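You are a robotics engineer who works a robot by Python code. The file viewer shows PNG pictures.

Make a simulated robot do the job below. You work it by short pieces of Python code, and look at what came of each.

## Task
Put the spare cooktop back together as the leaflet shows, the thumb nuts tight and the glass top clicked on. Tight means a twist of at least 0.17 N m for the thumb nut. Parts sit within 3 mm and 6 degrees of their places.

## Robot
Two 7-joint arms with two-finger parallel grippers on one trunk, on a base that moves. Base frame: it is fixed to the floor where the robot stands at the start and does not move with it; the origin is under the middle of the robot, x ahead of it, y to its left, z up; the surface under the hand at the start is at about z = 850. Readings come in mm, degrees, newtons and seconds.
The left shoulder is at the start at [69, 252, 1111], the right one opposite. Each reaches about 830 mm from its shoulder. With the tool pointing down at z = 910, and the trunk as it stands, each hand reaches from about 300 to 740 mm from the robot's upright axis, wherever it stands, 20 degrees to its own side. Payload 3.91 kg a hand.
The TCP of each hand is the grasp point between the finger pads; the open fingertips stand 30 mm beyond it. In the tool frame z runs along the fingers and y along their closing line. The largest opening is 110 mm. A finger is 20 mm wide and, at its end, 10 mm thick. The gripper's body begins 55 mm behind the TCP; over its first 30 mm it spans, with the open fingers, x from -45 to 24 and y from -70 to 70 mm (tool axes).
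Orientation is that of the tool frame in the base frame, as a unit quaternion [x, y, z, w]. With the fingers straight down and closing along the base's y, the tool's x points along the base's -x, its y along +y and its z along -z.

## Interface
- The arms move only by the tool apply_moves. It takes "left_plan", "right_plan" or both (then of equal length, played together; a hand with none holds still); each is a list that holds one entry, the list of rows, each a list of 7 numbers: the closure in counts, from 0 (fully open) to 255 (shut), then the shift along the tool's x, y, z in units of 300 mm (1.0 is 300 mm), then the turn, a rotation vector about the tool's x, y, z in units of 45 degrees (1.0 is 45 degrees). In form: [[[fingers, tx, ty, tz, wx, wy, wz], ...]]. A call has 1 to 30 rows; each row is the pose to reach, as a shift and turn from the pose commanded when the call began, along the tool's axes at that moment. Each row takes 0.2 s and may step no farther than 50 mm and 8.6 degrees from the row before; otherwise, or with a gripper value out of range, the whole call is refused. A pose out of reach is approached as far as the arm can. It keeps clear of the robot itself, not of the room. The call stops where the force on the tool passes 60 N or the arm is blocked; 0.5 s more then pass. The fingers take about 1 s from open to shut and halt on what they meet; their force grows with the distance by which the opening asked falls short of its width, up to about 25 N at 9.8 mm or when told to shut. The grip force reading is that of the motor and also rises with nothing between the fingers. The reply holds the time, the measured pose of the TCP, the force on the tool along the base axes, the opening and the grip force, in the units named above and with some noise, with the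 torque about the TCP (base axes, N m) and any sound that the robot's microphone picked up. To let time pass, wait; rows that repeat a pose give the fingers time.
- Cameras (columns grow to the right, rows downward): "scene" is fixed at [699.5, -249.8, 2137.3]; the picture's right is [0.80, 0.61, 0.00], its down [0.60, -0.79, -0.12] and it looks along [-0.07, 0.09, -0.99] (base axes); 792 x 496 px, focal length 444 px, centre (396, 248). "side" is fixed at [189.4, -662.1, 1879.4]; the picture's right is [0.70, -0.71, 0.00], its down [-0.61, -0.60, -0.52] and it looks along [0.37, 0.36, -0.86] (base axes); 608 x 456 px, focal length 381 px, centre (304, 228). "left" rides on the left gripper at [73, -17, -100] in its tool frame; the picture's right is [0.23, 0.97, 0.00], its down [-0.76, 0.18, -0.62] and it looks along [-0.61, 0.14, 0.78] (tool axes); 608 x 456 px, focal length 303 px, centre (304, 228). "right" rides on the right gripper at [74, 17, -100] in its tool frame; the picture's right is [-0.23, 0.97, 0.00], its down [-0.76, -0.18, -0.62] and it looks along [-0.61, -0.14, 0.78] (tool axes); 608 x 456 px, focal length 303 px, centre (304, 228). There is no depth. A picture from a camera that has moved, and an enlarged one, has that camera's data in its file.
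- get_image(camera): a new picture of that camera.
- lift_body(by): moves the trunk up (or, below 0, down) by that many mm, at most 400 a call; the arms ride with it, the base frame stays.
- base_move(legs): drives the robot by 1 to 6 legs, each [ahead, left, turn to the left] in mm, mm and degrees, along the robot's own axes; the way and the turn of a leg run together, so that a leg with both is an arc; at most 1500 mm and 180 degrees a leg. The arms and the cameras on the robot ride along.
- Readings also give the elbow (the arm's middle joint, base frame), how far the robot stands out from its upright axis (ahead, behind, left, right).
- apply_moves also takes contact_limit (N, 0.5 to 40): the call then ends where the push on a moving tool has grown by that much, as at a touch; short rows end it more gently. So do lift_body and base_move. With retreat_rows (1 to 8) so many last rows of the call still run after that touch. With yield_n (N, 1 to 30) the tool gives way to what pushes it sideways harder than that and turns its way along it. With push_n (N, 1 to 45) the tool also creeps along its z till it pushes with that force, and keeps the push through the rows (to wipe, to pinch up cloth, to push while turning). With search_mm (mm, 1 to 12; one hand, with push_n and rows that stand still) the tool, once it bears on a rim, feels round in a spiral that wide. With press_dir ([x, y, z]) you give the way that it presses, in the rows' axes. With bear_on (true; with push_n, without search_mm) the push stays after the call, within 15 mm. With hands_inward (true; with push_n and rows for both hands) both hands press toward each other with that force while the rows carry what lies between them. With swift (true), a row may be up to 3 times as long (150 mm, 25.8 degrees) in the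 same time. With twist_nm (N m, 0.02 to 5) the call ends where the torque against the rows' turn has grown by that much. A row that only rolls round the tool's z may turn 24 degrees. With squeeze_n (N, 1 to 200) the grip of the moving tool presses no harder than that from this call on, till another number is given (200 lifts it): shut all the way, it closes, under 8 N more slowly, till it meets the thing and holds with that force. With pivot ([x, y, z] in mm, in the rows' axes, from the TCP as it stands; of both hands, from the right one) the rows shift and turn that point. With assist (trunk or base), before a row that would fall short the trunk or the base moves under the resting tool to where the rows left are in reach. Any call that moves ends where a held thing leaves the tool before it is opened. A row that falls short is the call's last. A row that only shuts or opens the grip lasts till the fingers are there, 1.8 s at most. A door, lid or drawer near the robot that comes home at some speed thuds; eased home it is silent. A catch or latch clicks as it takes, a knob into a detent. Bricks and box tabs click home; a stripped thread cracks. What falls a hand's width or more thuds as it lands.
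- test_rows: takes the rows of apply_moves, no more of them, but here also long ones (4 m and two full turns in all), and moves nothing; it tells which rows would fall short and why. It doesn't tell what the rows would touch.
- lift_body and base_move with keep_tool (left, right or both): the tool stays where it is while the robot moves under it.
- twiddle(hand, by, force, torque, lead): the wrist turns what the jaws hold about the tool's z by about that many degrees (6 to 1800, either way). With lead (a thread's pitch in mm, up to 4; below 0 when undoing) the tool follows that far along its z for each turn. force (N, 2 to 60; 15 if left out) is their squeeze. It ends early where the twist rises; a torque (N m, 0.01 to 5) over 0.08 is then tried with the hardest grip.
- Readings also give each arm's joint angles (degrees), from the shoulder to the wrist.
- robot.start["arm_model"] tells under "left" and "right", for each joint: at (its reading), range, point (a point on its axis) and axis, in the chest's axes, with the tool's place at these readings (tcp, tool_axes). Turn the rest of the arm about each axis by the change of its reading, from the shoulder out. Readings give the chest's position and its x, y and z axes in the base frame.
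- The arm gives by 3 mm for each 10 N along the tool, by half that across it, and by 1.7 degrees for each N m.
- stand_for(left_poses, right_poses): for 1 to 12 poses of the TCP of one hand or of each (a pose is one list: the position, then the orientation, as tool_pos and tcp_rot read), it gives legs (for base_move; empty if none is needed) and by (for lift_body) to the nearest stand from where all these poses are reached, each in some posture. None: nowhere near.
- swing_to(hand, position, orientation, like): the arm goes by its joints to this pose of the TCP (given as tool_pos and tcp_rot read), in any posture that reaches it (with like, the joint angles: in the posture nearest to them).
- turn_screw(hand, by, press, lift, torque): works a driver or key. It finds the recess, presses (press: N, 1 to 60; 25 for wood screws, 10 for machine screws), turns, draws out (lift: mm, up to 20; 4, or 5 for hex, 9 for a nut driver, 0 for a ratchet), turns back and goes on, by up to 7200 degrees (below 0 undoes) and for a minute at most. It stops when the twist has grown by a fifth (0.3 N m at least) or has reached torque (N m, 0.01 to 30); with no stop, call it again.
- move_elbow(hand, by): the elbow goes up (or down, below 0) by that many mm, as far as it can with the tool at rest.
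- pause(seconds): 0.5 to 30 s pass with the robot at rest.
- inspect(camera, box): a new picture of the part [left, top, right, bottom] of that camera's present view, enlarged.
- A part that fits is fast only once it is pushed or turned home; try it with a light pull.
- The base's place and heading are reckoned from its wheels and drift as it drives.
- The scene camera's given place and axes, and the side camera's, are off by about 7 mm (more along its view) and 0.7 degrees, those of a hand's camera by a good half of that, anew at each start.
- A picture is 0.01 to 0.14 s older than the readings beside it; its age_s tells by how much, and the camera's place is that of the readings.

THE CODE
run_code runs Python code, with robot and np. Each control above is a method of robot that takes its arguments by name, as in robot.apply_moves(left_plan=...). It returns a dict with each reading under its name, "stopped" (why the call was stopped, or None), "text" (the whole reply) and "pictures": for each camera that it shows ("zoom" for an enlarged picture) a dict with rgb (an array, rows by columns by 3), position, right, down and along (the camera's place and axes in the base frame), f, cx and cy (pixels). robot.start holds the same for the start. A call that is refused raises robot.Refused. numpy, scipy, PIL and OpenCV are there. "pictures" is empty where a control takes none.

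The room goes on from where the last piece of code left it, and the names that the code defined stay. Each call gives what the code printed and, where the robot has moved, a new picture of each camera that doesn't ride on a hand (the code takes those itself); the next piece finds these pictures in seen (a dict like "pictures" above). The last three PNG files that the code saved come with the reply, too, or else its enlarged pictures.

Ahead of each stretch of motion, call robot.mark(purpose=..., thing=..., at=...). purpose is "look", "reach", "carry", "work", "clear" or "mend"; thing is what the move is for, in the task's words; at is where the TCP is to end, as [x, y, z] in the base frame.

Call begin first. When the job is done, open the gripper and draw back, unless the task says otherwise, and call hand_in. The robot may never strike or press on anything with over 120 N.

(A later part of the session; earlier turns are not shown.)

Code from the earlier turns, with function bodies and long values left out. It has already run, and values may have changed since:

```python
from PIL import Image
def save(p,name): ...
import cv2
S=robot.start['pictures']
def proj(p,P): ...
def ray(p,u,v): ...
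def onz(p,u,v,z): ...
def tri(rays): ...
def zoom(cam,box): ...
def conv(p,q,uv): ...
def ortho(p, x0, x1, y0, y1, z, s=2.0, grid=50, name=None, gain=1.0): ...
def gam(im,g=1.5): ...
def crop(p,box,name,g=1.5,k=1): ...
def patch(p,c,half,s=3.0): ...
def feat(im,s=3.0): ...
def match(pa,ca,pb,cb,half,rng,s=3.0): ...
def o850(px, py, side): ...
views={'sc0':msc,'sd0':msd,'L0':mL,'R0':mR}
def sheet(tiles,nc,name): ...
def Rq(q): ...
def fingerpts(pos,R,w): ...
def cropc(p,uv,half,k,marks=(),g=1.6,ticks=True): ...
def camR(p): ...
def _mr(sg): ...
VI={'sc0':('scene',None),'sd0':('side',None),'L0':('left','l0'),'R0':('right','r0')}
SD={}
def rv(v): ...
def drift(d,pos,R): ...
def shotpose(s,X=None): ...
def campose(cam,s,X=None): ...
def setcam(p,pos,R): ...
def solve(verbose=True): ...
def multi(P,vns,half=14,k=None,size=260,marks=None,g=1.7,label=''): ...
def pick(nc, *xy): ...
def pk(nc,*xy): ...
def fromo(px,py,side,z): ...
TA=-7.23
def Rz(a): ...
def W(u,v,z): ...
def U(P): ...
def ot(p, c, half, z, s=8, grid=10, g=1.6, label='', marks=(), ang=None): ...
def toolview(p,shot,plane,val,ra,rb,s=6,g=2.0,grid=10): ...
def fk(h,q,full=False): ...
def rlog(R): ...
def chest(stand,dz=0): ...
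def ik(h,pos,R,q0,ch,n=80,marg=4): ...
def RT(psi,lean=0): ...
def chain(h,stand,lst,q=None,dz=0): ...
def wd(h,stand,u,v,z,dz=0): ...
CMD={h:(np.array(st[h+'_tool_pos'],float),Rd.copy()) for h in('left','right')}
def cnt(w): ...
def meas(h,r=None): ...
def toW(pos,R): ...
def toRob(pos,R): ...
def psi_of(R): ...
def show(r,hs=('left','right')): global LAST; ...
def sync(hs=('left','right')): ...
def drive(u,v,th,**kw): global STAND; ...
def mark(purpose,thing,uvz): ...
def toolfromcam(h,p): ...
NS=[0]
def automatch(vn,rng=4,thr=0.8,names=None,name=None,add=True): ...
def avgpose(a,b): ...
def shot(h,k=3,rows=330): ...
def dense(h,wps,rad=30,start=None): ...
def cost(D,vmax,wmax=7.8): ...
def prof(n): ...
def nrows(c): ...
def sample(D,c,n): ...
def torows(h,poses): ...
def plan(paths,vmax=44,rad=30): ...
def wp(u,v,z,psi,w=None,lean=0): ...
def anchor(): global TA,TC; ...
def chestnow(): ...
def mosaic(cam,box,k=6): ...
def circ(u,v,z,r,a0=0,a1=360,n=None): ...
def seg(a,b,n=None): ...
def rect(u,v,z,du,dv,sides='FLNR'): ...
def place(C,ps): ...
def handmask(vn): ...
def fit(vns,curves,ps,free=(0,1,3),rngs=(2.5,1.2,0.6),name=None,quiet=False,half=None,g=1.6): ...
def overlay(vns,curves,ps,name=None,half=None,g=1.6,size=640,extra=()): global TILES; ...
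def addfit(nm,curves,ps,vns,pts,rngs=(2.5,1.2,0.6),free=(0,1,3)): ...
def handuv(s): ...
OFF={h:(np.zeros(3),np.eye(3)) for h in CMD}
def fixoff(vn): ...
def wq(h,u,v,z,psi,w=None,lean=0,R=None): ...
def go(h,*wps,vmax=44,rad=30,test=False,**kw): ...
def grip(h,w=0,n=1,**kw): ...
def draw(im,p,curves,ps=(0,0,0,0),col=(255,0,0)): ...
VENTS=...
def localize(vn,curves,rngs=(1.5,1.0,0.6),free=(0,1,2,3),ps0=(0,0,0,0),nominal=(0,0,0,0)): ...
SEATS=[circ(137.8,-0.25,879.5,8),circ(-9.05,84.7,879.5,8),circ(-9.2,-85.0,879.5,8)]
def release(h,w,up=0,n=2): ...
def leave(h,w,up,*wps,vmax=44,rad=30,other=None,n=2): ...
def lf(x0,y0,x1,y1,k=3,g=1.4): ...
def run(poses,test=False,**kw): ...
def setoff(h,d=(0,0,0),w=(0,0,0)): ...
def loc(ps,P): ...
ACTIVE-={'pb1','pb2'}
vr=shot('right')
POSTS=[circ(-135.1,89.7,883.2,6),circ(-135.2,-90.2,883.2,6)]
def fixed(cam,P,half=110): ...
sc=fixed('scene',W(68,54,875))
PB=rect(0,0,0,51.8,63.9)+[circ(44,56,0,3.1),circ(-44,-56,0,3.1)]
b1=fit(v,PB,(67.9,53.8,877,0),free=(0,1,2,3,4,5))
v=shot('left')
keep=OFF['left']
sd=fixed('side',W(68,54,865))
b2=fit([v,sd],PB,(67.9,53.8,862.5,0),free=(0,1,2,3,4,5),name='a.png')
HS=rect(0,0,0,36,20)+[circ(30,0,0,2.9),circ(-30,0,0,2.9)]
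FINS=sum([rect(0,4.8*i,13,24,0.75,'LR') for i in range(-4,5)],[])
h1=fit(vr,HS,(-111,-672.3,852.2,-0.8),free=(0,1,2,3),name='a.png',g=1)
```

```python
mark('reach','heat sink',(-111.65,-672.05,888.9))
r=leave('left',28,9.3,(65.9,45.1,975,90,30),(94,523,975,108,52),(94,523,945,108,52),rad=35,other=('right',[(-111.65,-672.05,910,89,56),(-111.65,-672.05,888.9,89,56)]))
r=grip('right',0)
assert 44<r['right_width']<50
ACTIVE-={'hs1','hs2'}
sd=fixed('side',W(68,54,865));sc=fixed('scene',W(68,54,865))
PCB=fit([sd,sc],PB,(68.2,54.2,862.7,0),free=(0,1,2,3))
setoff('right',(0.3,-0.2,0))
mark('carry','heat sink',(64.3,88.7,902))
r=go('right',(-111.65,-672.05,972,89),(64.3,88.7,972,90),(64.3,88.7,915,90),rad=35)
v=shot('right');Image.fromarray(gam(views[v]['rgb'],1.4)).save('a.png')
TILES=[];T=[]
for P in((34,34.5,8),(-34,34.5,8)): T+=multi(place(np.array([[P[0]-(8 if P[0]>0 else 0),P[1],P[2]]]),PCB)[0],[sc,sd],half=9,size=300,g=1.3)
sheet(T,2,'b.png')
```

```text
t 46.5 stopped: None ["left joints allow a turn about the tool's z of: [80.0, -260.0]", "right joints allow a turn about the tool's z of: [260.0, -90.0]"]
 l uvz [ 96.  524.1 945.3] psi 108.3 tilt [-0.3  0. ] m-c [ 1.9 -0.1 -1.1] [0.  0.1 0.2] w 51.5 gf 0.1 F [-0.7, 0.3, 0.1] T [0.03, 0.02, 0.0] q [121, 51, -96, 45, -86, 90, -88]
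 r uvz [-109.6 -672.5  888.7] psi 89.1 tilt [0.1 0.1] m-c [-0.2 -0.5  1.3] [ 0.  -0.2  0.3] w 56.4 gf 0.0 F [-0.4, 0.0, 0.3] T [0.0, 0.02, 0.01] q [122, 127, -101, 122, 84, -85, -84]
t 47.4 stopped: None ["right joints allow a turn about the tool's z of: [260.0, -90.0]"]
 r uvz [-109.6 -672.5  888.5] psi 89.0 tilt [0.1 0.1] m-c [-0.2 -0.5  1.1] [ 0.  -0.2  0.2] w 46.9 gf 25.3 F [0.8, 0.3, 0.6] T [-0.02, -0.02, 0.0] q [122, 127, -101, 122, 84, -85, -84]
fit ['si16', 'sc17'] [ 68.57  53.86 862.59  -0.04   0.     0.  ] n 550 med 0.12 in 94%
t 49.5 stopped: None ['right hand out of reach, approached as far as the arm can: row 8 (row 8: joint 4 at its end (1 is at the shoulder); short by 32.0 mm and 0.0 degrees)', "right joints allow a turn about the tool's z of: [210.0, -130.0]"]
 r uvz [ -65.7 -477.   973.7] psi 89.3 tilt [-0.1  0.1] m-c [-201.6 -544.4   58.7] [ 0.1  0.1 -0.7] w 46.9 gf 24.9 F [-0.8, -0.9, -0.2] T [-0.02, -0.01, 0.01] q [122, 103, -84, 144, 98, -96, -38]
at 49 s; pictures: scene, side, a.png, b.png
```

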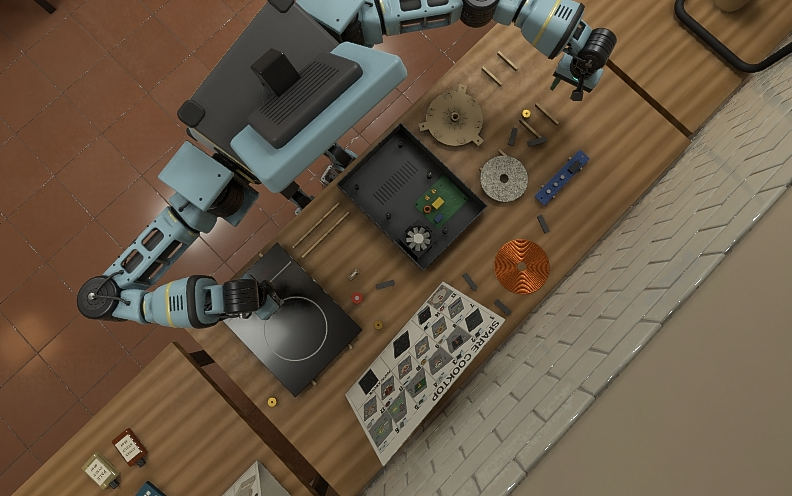

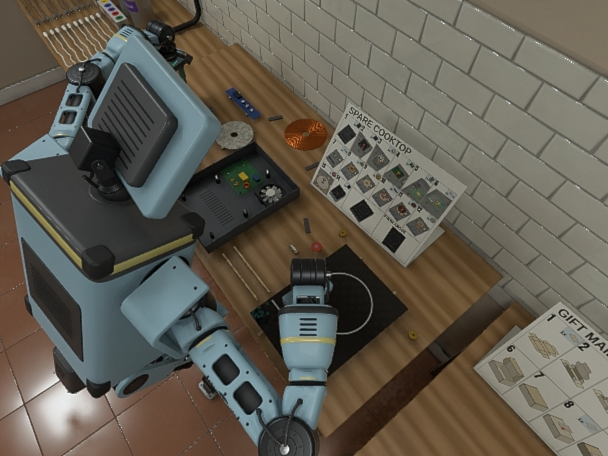

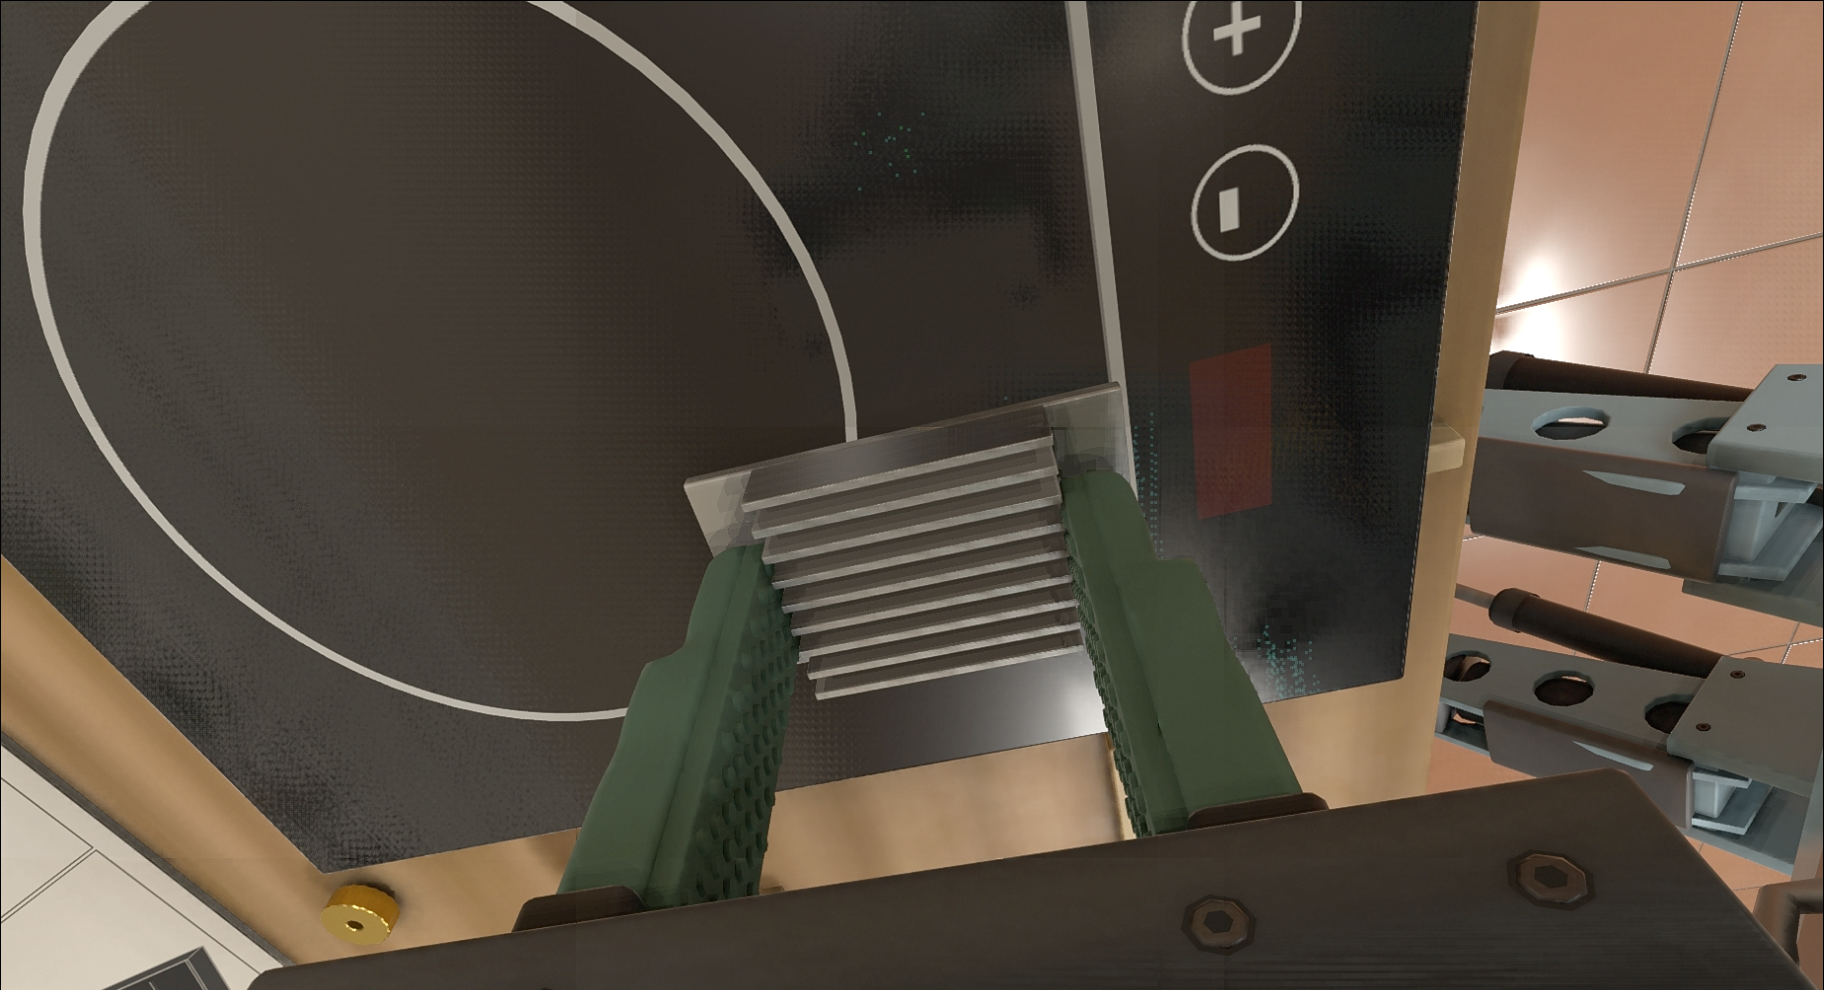

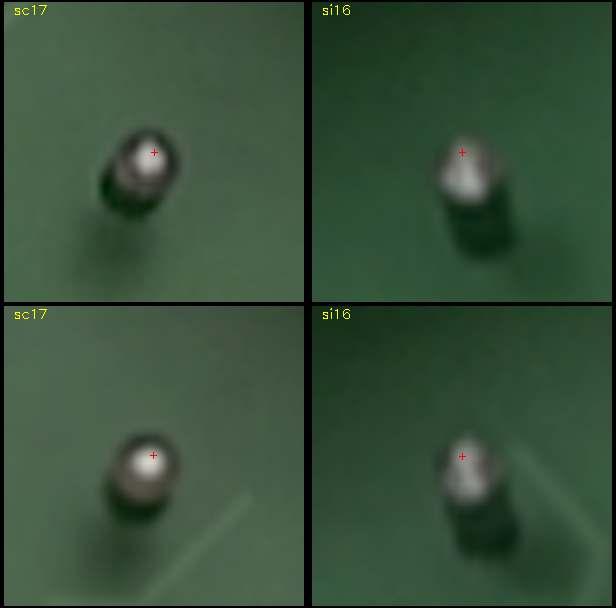

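```python
pinF=pk(2,(148,159),(464,149));pinN=pk(2,(148,462),(466,450));print(U(pinF[0]).round(2),pinF[1],U(pinN[0]).round(2),pinN[1])
_run=run
def run(poses,test=False,**kw):
    if test: return _run(poses,test=True)
    n=len(next(iter(poses.values())))
    if n>5:
        k=max(1,int(np.ceil(n/30))); t=robot.test_rows(**{h+'_plan':[torows(h,P[k-1::k][:29]+P[-1:])] for h,P in poses.items()})['text']
        if 'fall short' in t: raise RuntimeError(t)
    r=_run(poses,**kw)
    if 'out of reach' in r['text']:
        for h in poses:
            if h+' hand out of reach' in r['text']: CMD[h]=(meas(h)[0],meas(h)[1])
        raise RuntimeError('fell short')
    return r
CMD['right']=(meas('right')[0],toRob(np.zeros(3),RT(89.25))[1])
mark('carry','heat sink',(64.3,88.4,902))
r=go('right',(10,-400,974,89.4),(64.3,88.4,972,90),(64.3,88.4,955,90),rad=35)
print(U(toW(*meas('right'))[0]))
```

```text
[ 94.59  87.63 871.48] [0.14 0.14] [ 34.69  87.57 871.84] [0.06 0.06]
t 53.1 stopped: None ["right joints allow a turn about the tool's z of: [170.0, -160.0]"]
 r uvz [ 62.9  87.8 954.2] psi 90.3 tilt [-0.1  0.1] m-c [-1.2 -0.7 -0.8] [0.1 0.1 0.3] w 46.9 gf 24.3 F [0.1, 0.3, -0.4] T [0.04, -0.01, 0.0] q [119, -11, -88, 64, 90, -92, -5]
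[ 62.85511843  87.79363229 954.20237125]
at 53 s; pictures: scene, side
```

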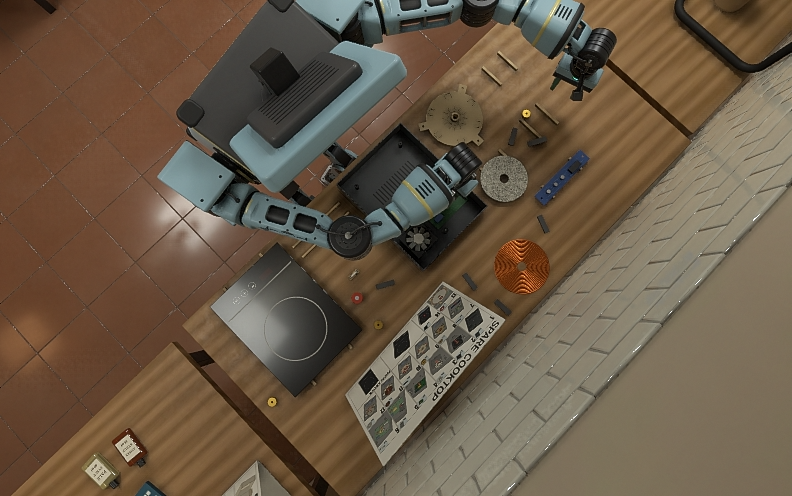

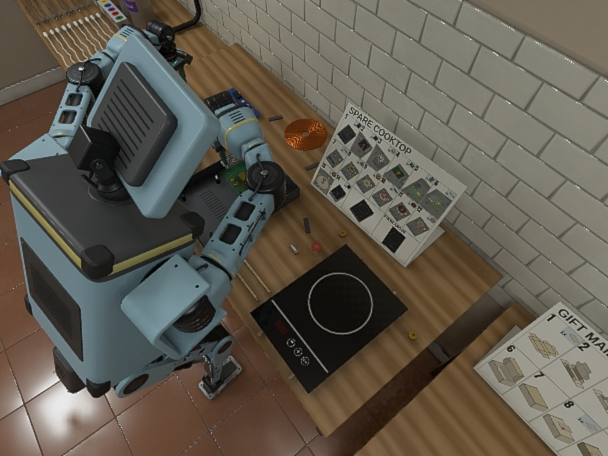

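```python
setoff('right',(-0.8,-0.7,-0.5),(0,0,0.25))
r=go('right',(64.65,87.6,914.5,90),vmax=20)
v=shot('right');Image.fromarray(gam(views[v]['rgb'],1.4)).save('a.png')
PCBC=[np.array([U(p) for p in place(c,PCB)]) for c in PB]
localize(v,SEATS+VENTS+POSTS+PCBC[:4],free=(0,1,2,3,4,5))
FINS=sum([rect(0,4.8*i,12.3,24,0.75,'LR') for i in range(-4,5)],[])
HS2=rect(0,0,0,36,20,'FNR')
h1=fit(v,HS2+FINS,(64.6,87.6,877.8,0),free=(0,1,2,3,4,5),rngs=(1.5,.8,.5),name='b.png',g=1)
```

```text
t 54.3 stopped: None ["right joints allow a turn about the tool's z of: [170.0, -160.0]"]
 r uvz [ 65.2  89.1 915.7] psi 89.7 tilt [-0.3  0.1] m-c [-0.1  0.8  0.7] [ 0.2  0.3 -0. ] w 46.9 gf 25.3 F [-0.8, 0.3, -1.1] T [0.01, 0.02, -0.02] q [117, -11, -92, 64, 90, -88, -5]
fit ['R19'] [ -2.95 -12.96   1.91  -0.43  -0.92   0.16] n 187 med 0.07 in 90%
hand right (array([ 64.37,  88.37, 914.87]), np.float64(90.14), array([-0.16,  0.99])) off [-1.08  0.07 -0.13] [0.99 0.16 0.39]
fit ['R19'] [ 64.65  86.58 879.99   0.93  -3.4    1.67] n 322 med 0.10 in 90%
at 54 s; pictures: scene, side, a.png, b.png
```

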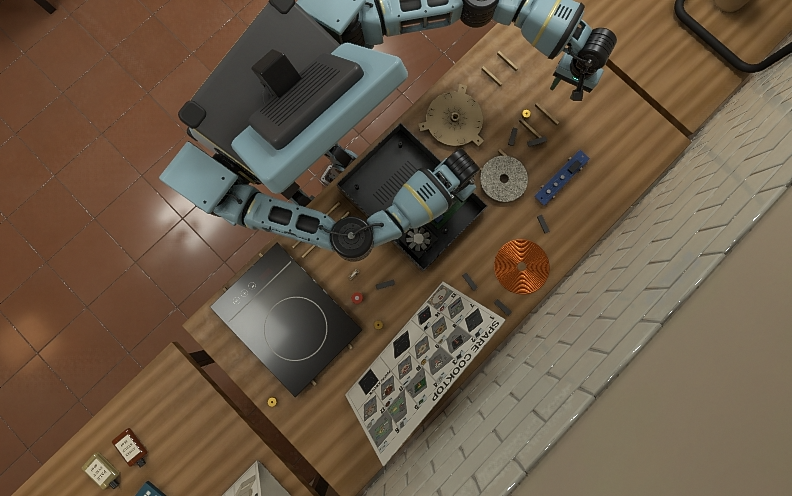

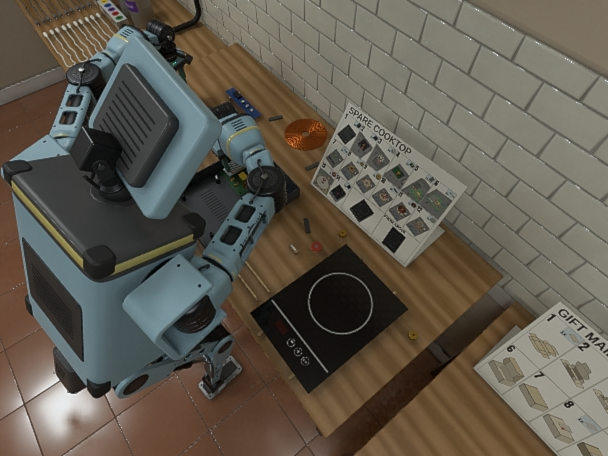

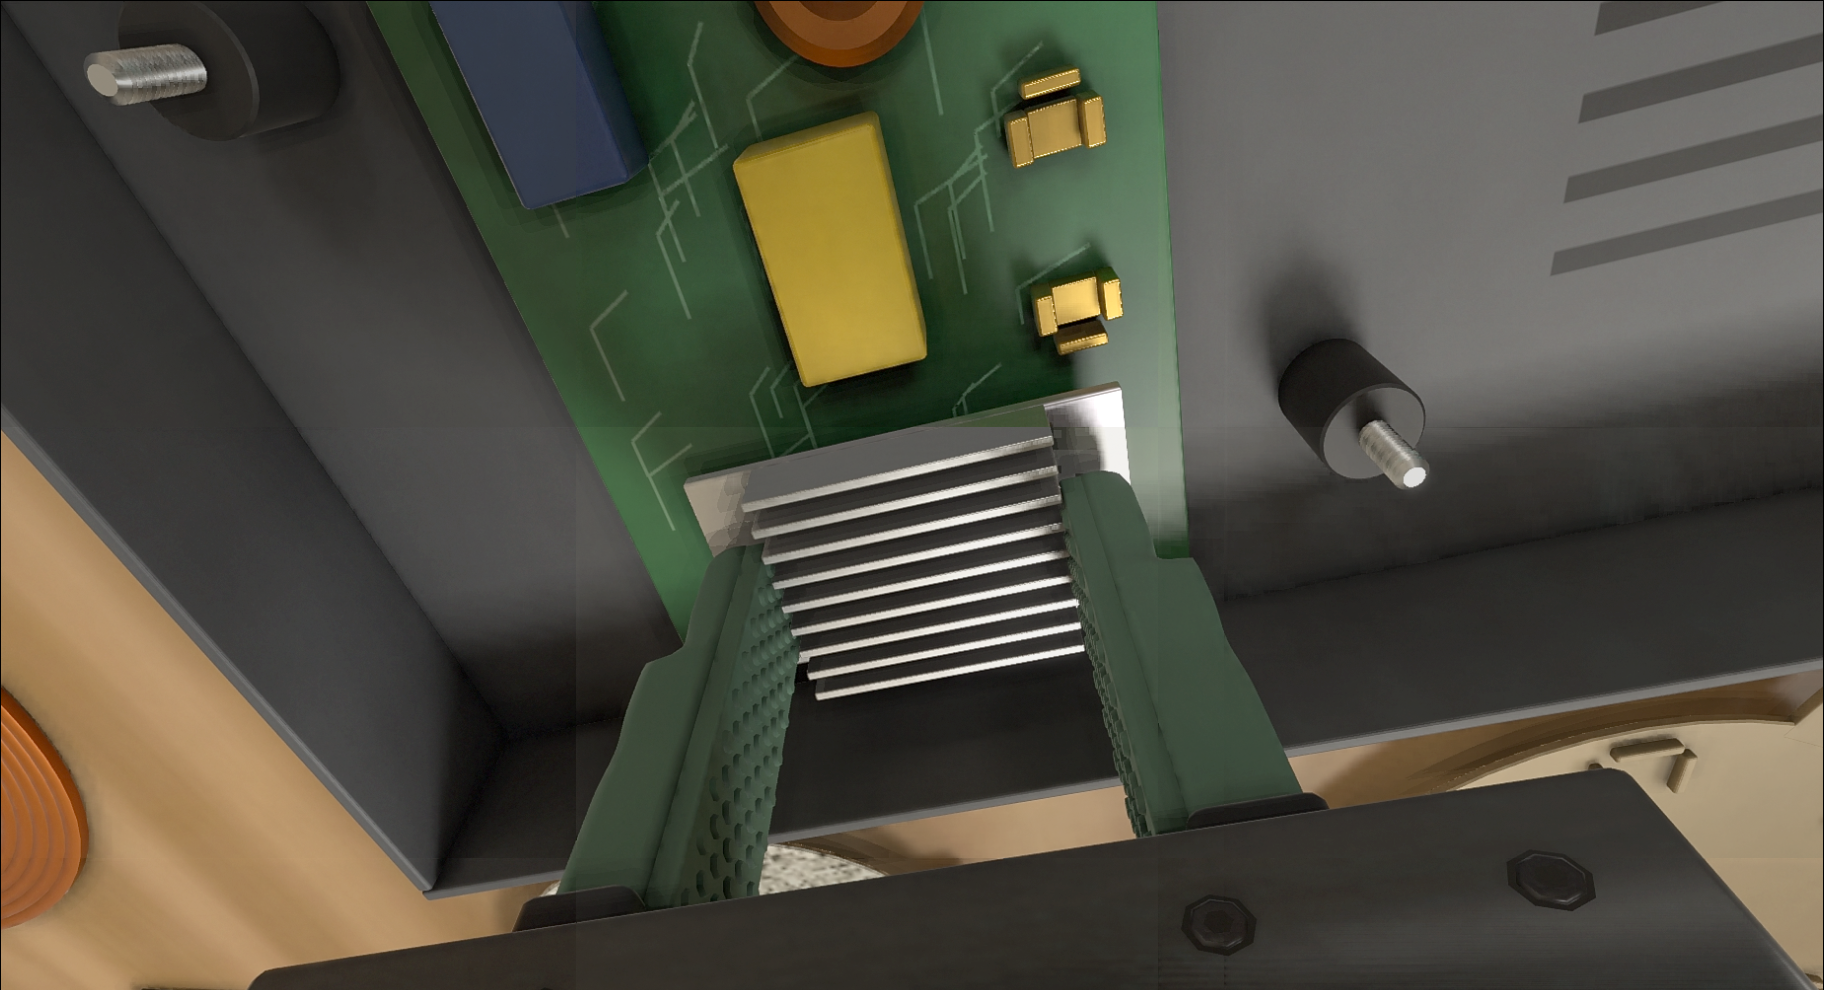

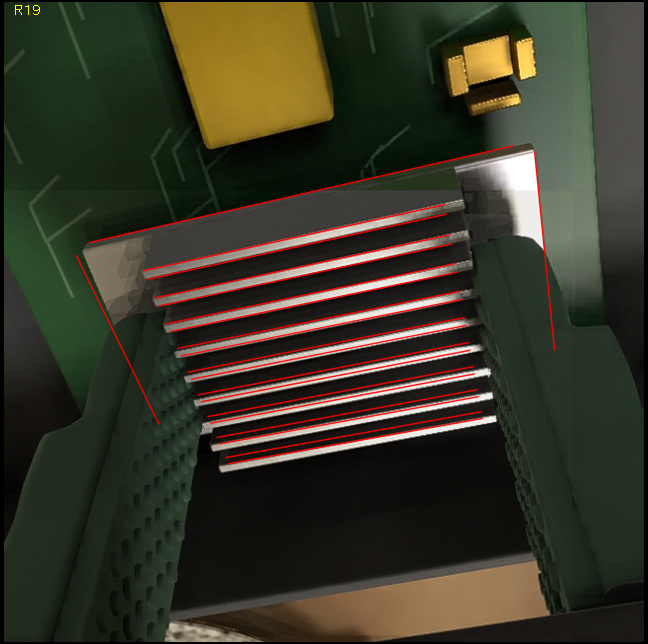

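```python
def reset(vn): SD[vn.lower()]=np.zeros(6);setcam(views[vn],*campose(*VI[vn]))
reset(v)
CAPC=[np.array([U(p) for p in place(c,PCB)]) for c in rect(-2.1,-11.8,13.6,10,16,'FLN')]
localize(v,SEATS+VENTS+PCBC[:4])
im=gam(views[v]['rgb'],1.6).copy();draw(im,views[v],SEATS+VENTS+PCBC+CAPC)
for dv in(-1,0,1,2): h1=fit(v,FINS+rect(0,0,0,36,20,'FN')+rect(0,0,12.3,24,20,'F'),(64.6,87.6+dv,877.8,0),free=(0,1,2,3),rngs=(.7,.5,.4))
h1=fit(v,FINS+rect(0,0,0,36,20,'FN'),(64.6,88.6,877.8,0),free=(0,1,2,3),rngs=(.7,.5,.4))
draw(im,views[v],FINS+rect(0,0,0,36,20,'FNR'),h1,(0,255,0));Image.fromarray(im).save('a.png')
```

```text
fit ['R19'] [-0.21 -0.28  0.65 -0.07  0.    0.  ] n 166 med 0.07 in 97%
hand right (array([ 64.73,  89.91, 914.42]), np.float64(89.78), array([-0.31,  0.08])) off [-0.72  1.61 -0.58] [0.08 0.31 0.03]
fit ['R19'] [ 64.58  86.37 878.3   -0.28   0.     0.  ] n 269 med 0.04 in 96%
fit ['R19'] [ 64.4   86.99 877.87   0.98   0.     0.  ] n 297 med 0.14 in 92%
fit ['R19'] [ 64.64  88.35 878.05  -0.34   0.     0.  ] n 335 med 0.05 in 96%
fit ['R19'] [ 64.6   89.61 878.42  -0.34   0.     0.  ] n 441 med 0.03 in 100%
fit ['R19'] [ 64.64  88.33 878.07  -0.34   0.     0.  ] n 332 med 0.05 in 94%
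at 54 s; pictures: a.png
```

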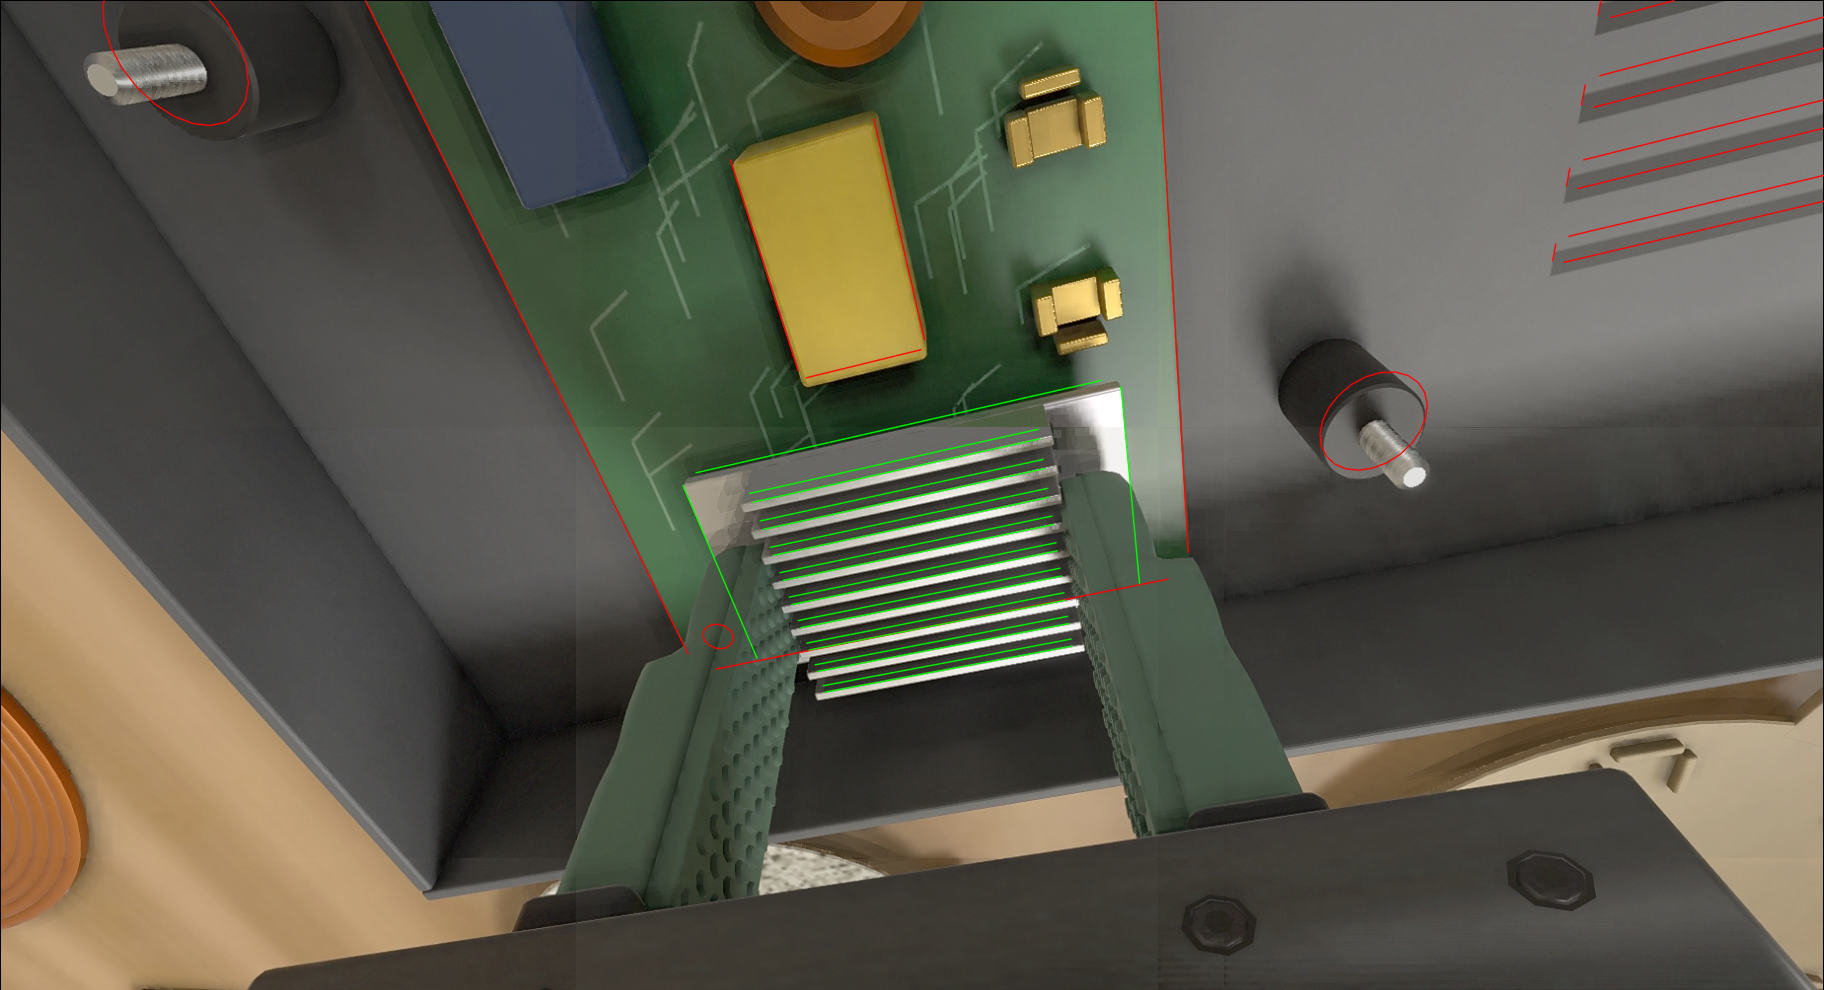

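```python
def coarse(vns,curves,ps,rng=3.5,step=0.35,dzs=(0,),dps=(0,)):
    if isinstance(vns,str): vns=[vns]
    ps=np.array(list(ps)+[0]*(6-len(ps)),float)
    C=np.vstack(curves);Tn=np.vstack([np.gradient(c,axis=0) for c in curves]);Tn/=np.linalg.norm(Tn,axis=1,keepdims=True)
    t_=np.arange(-rng,rng+1e-6,step);DU,DV=[a.ravel() for a in np.meshgrid(t_,t_)];best=(-1,None)
    pre={}
    for vn in vns:
        im=cv2.GaussianBlur(np.log(views[vn]['rgb'].astype(np.float32)+15),(0,0),1.5);m=(1-handmask(vn))[...,None].astype(np.float32)
        pre[vn]=(cv2.Sobel(im,-1,1,0)*m/8,cv2.Sobel(im,-1,0,1)*m/8)
    for dz in dzs:
      for dp in dps:
        q=ps+[0,0,dz,dp,0,0];sc=0
        for vn in vns:
            p=views[vn];P=place(C,q);uv=proj(p,P);t=proj(p,place(C+0.1*Tn,q))-uv;t/=np.linalg.norm(t,axis=1,keepdims=True)
            ok=((P-p['position'])@p['along']>20)
            Q=proj(p,P[None]+(np.stack([DU,DV,0*DU],1)@Rz(TA).T)[:,None]).astype(np.float32)-0.5
            gx,gy=[cv2.remap(g,Q[...,0],Q[...,1],cv2.INTER_LINEAR) for g in pre[vn]]
            gn=np.linalg.norm(-gx*t[None,:,1,None]+gy*t[None,:,0,None],axis=2);sc=sc+(np.sqrt(np.minimum(gn,0.15))*ok).sum(1)
        i=sc.argmax()
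        if sc[i]>best[0]: best=(sc[i],q+[DU[i],DV[i],0,0,0,0])
    return best[1]
def find(vns,curves,ps,free=(0,1,2,3),rng=3.5,dzs=(0,),dps=(0,),**kw):
    return fit(vns,curves,coarse(vns,curves,ps,rng,dzs=dzs,dps=dps),free=free,rngs=(0.9,0.6,0.45),**kw)
def locate(vn,curves,rng=3.5,name=None):
    reset(vn);localize(vn,curves,ps0=coarse(vn,curves,(0,0,0,0),rng,dzs=(-1.2,0,1.2),dps=(-.25,0,.25)),rngs=(0.9,0.6,0.45))
    if name: Image.fromarray(draw(gam(views[vn]['rgb'],1.6).copy(),views[vn],curves)).save(name)
locate(v,SEATS+VENTS+PCBC[:4]+CAPC)
h1=find(v,FINS+rect(0,0,0,36,20,'FN'),(64.6,88,878,0),dzs=(-.7,0,.7))
im=gam(views[v]['rgb'],1.6).copy();draw(im,views[v],SEATS+VENTS+PCBC+CAPC);draw(im,views[v],FINS+rect(0,0,0,36,20,'FNR'),h1,(0,255,0));Image.fromarray(im).save('a.png')
CLIP=sum([rect(a*5.2,b*12.0,0,1.25,2.8) for a in(1,-1) for b in(1,-1)],[])
CL=find([v,sc,sd],CLIP,(32.3,46.5,869.6,0),free=(0,1,2),rng=1.5,dzs=(-1,0,1),name='b.png',g=1)
```

```text
fit ['R19'] [-0.18  1.54  0.64 -0.07  0.    0.  ] n 336 med 0.08 in 99%
hand right (array([ 64.7 ,  88.1 , 914.43]), np.float64(89.78), array([-0.31,  0.08])) off [-0.75 -0.2  -0.57] [0.08 0.31 0.03]
fit ['R19'] [ 64.6   87.78 878.44  -0.33   0.     0.  ] n 435 med 0.03 in 100%
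fit ['R19', 'sc17', 'si16'] [ 32.45  45.78 870.26   0.     0.     0.  ] n 236 med 0.11 in 91%
at 54 s; pictures: a.png, b.png
```

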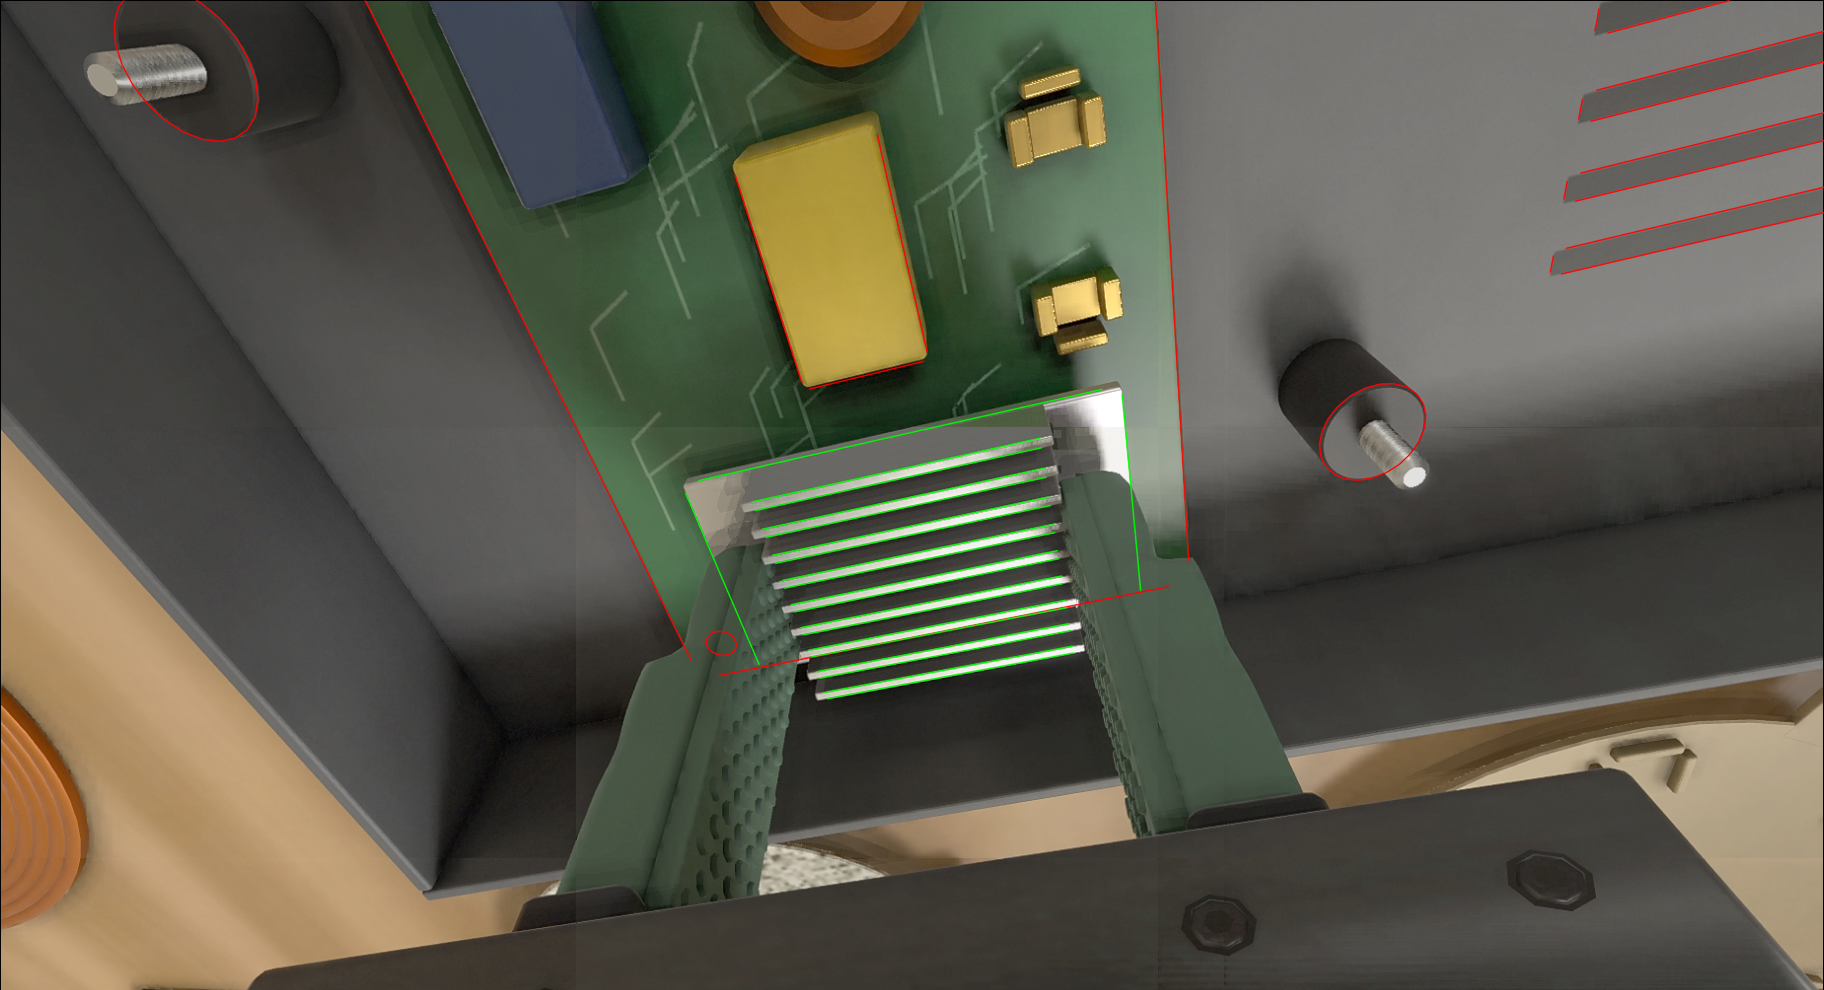

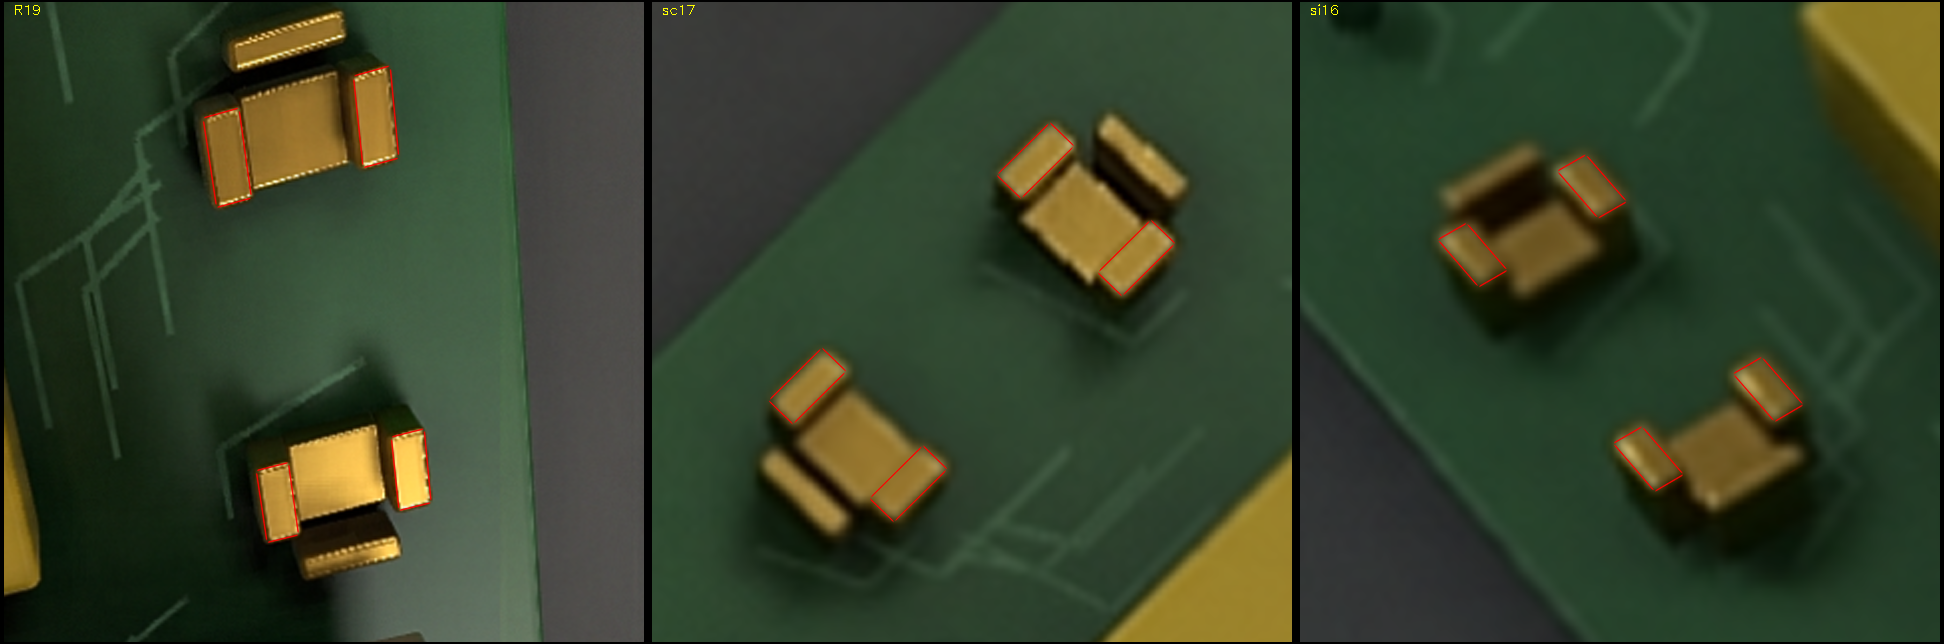

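```python
mark('carry','heat sink',(64.75,87.9,901))
r=go('right',(64.75,87.9,911,90.1),(64.75,87.9,899.3,90.1),vmax=4,rad=2,contact_limit=6)
keep=OFF['right'];v=shot('right');locate(v,SEATS+VENTS+PCBC[:4]+CAPC);OFF['right']=keep
h1=find(v,FINS+rect(0,0,0,36,20,'FN'),(64.6,87.6,865.3,0),dzs=(-.7,0,.7),name='a.png')
```

```text
t 55.9 stopped: None ["right joints allow a turn about the tool's z of: [180.0, -160.0]", 'heard: snap']
 r uvz [ 65.2  88.2 901.9] psi 90.3 tilt [ 0.1 -0.1] m-c [-0.3  0.1  2. ] [0.  0.2 0.2] w 46.9 gf 25.0 F [-1.7, 0.9, 4.3] T [-0.01, 0.02, 0.0] q [115, -11, -92, 64, 88, -87, -5]
fit ['R20'] [ 0.1  -0.64  0.4  -0.03  0.    0.  ] n 305 med 0.07 in 99%
hand right (array([ 64.38,  88.11, 901.71]), np.float64(90.29), array([ 0.1 , -0.04])) off [-1.13  0.01  1.84] [0.03 0.22 0.22]
fit ['R20'] [ 64.56  87.76 865.69   0.43   0.     0.  ] n 435 med 0.02 in 100%
at 56 s; pictures: scene, side, a.png
```

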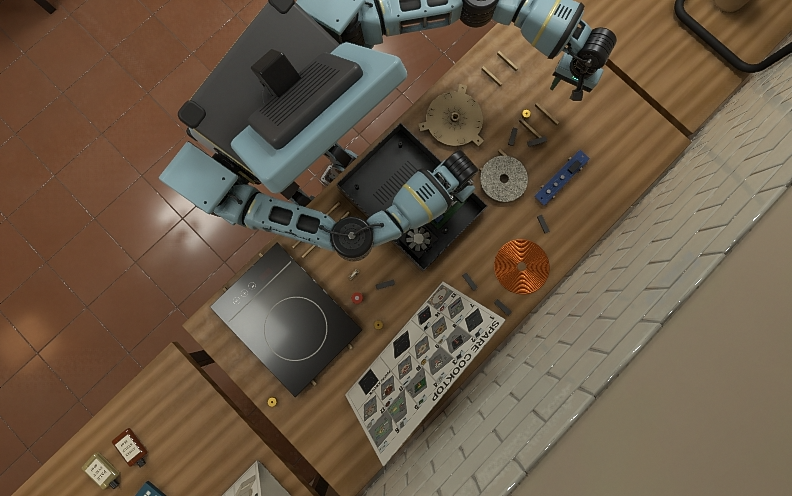

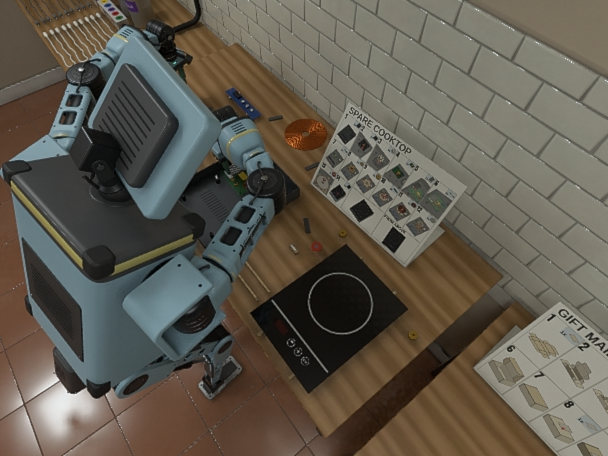

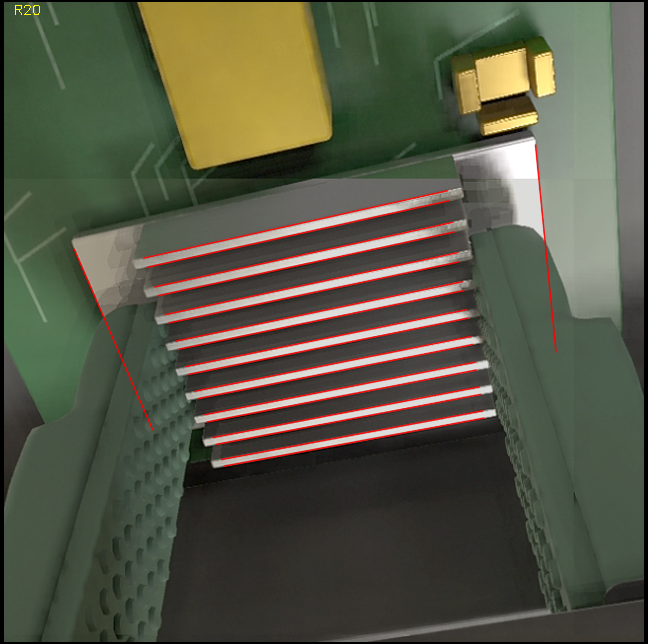

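```python
HSP=np.array([64.56,87.76,865.69,0.3,0,0])
mark('reach','fuse',(39.9,-269.3,888.4))
setoff('right',(-0.5,-0.2,-0.3),(0,0,0.1))
r=leave('right',55,2.0,(64.7,87.9,970,90,55),(39.9,-269.3,965,90,14,20),(39.9,-269.3,915,90,14,20),rad=35)
v=shot('right');Image.fromarray(gam(views[v]['rgb'],1.3)).save('a.png')
HOLD=sum([rect(a*5.1,b*13.05,0,1.4,2.85) for a in(1,-1) for b in(1,-1)],[])
f0=find(['sc0','sd0','R2','R4','L0'],HOLD,(39.9,-274.7,860,0),rng=1.5,dzs=(-1,0,1))
f1=find(v,HOLD,f0,free=(0,1,3),name='b.png',g=1.2);fixoff(v)
```

```text
t 59.7 stopped: None ["right joints allow a turn about the tool's z of: [170.0, -170.0]"]
 r uvz [  40.6 -269.6  914. ] psi 90.2 tilt [  0.1 -19.4] m-c [ 0.2 -0.5 -1.3] [ 0.2 -0.1  0.3] w 13.3 gf 0.0 F [0.2, 0.1, -0.2] T [-0.04, -0.05, -0.01] q [126, 40, -106, 121, 90, -98, 0]
fit ['sc0', 'sd0', 'R2', 'R4', 'L0'] [  39.58 -275.    860.61    0.13    0.      0.  ] n 386 med 0.13 in 87%
fit ['R21'] [  39.1  -274.71  860.61   -0.09    0.      0.  ] n 49 med 0.04 in 100%
hand right (array([  39.41, -269.22,  914.1 ]), np.float64(90.08), array([  0.06, -19.45])) off [-0.99 -0.12 -1.2 ] [ 0.16 -0.04  0.18]
at 60 s; pictures: scene, side, a.png, b.png
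```

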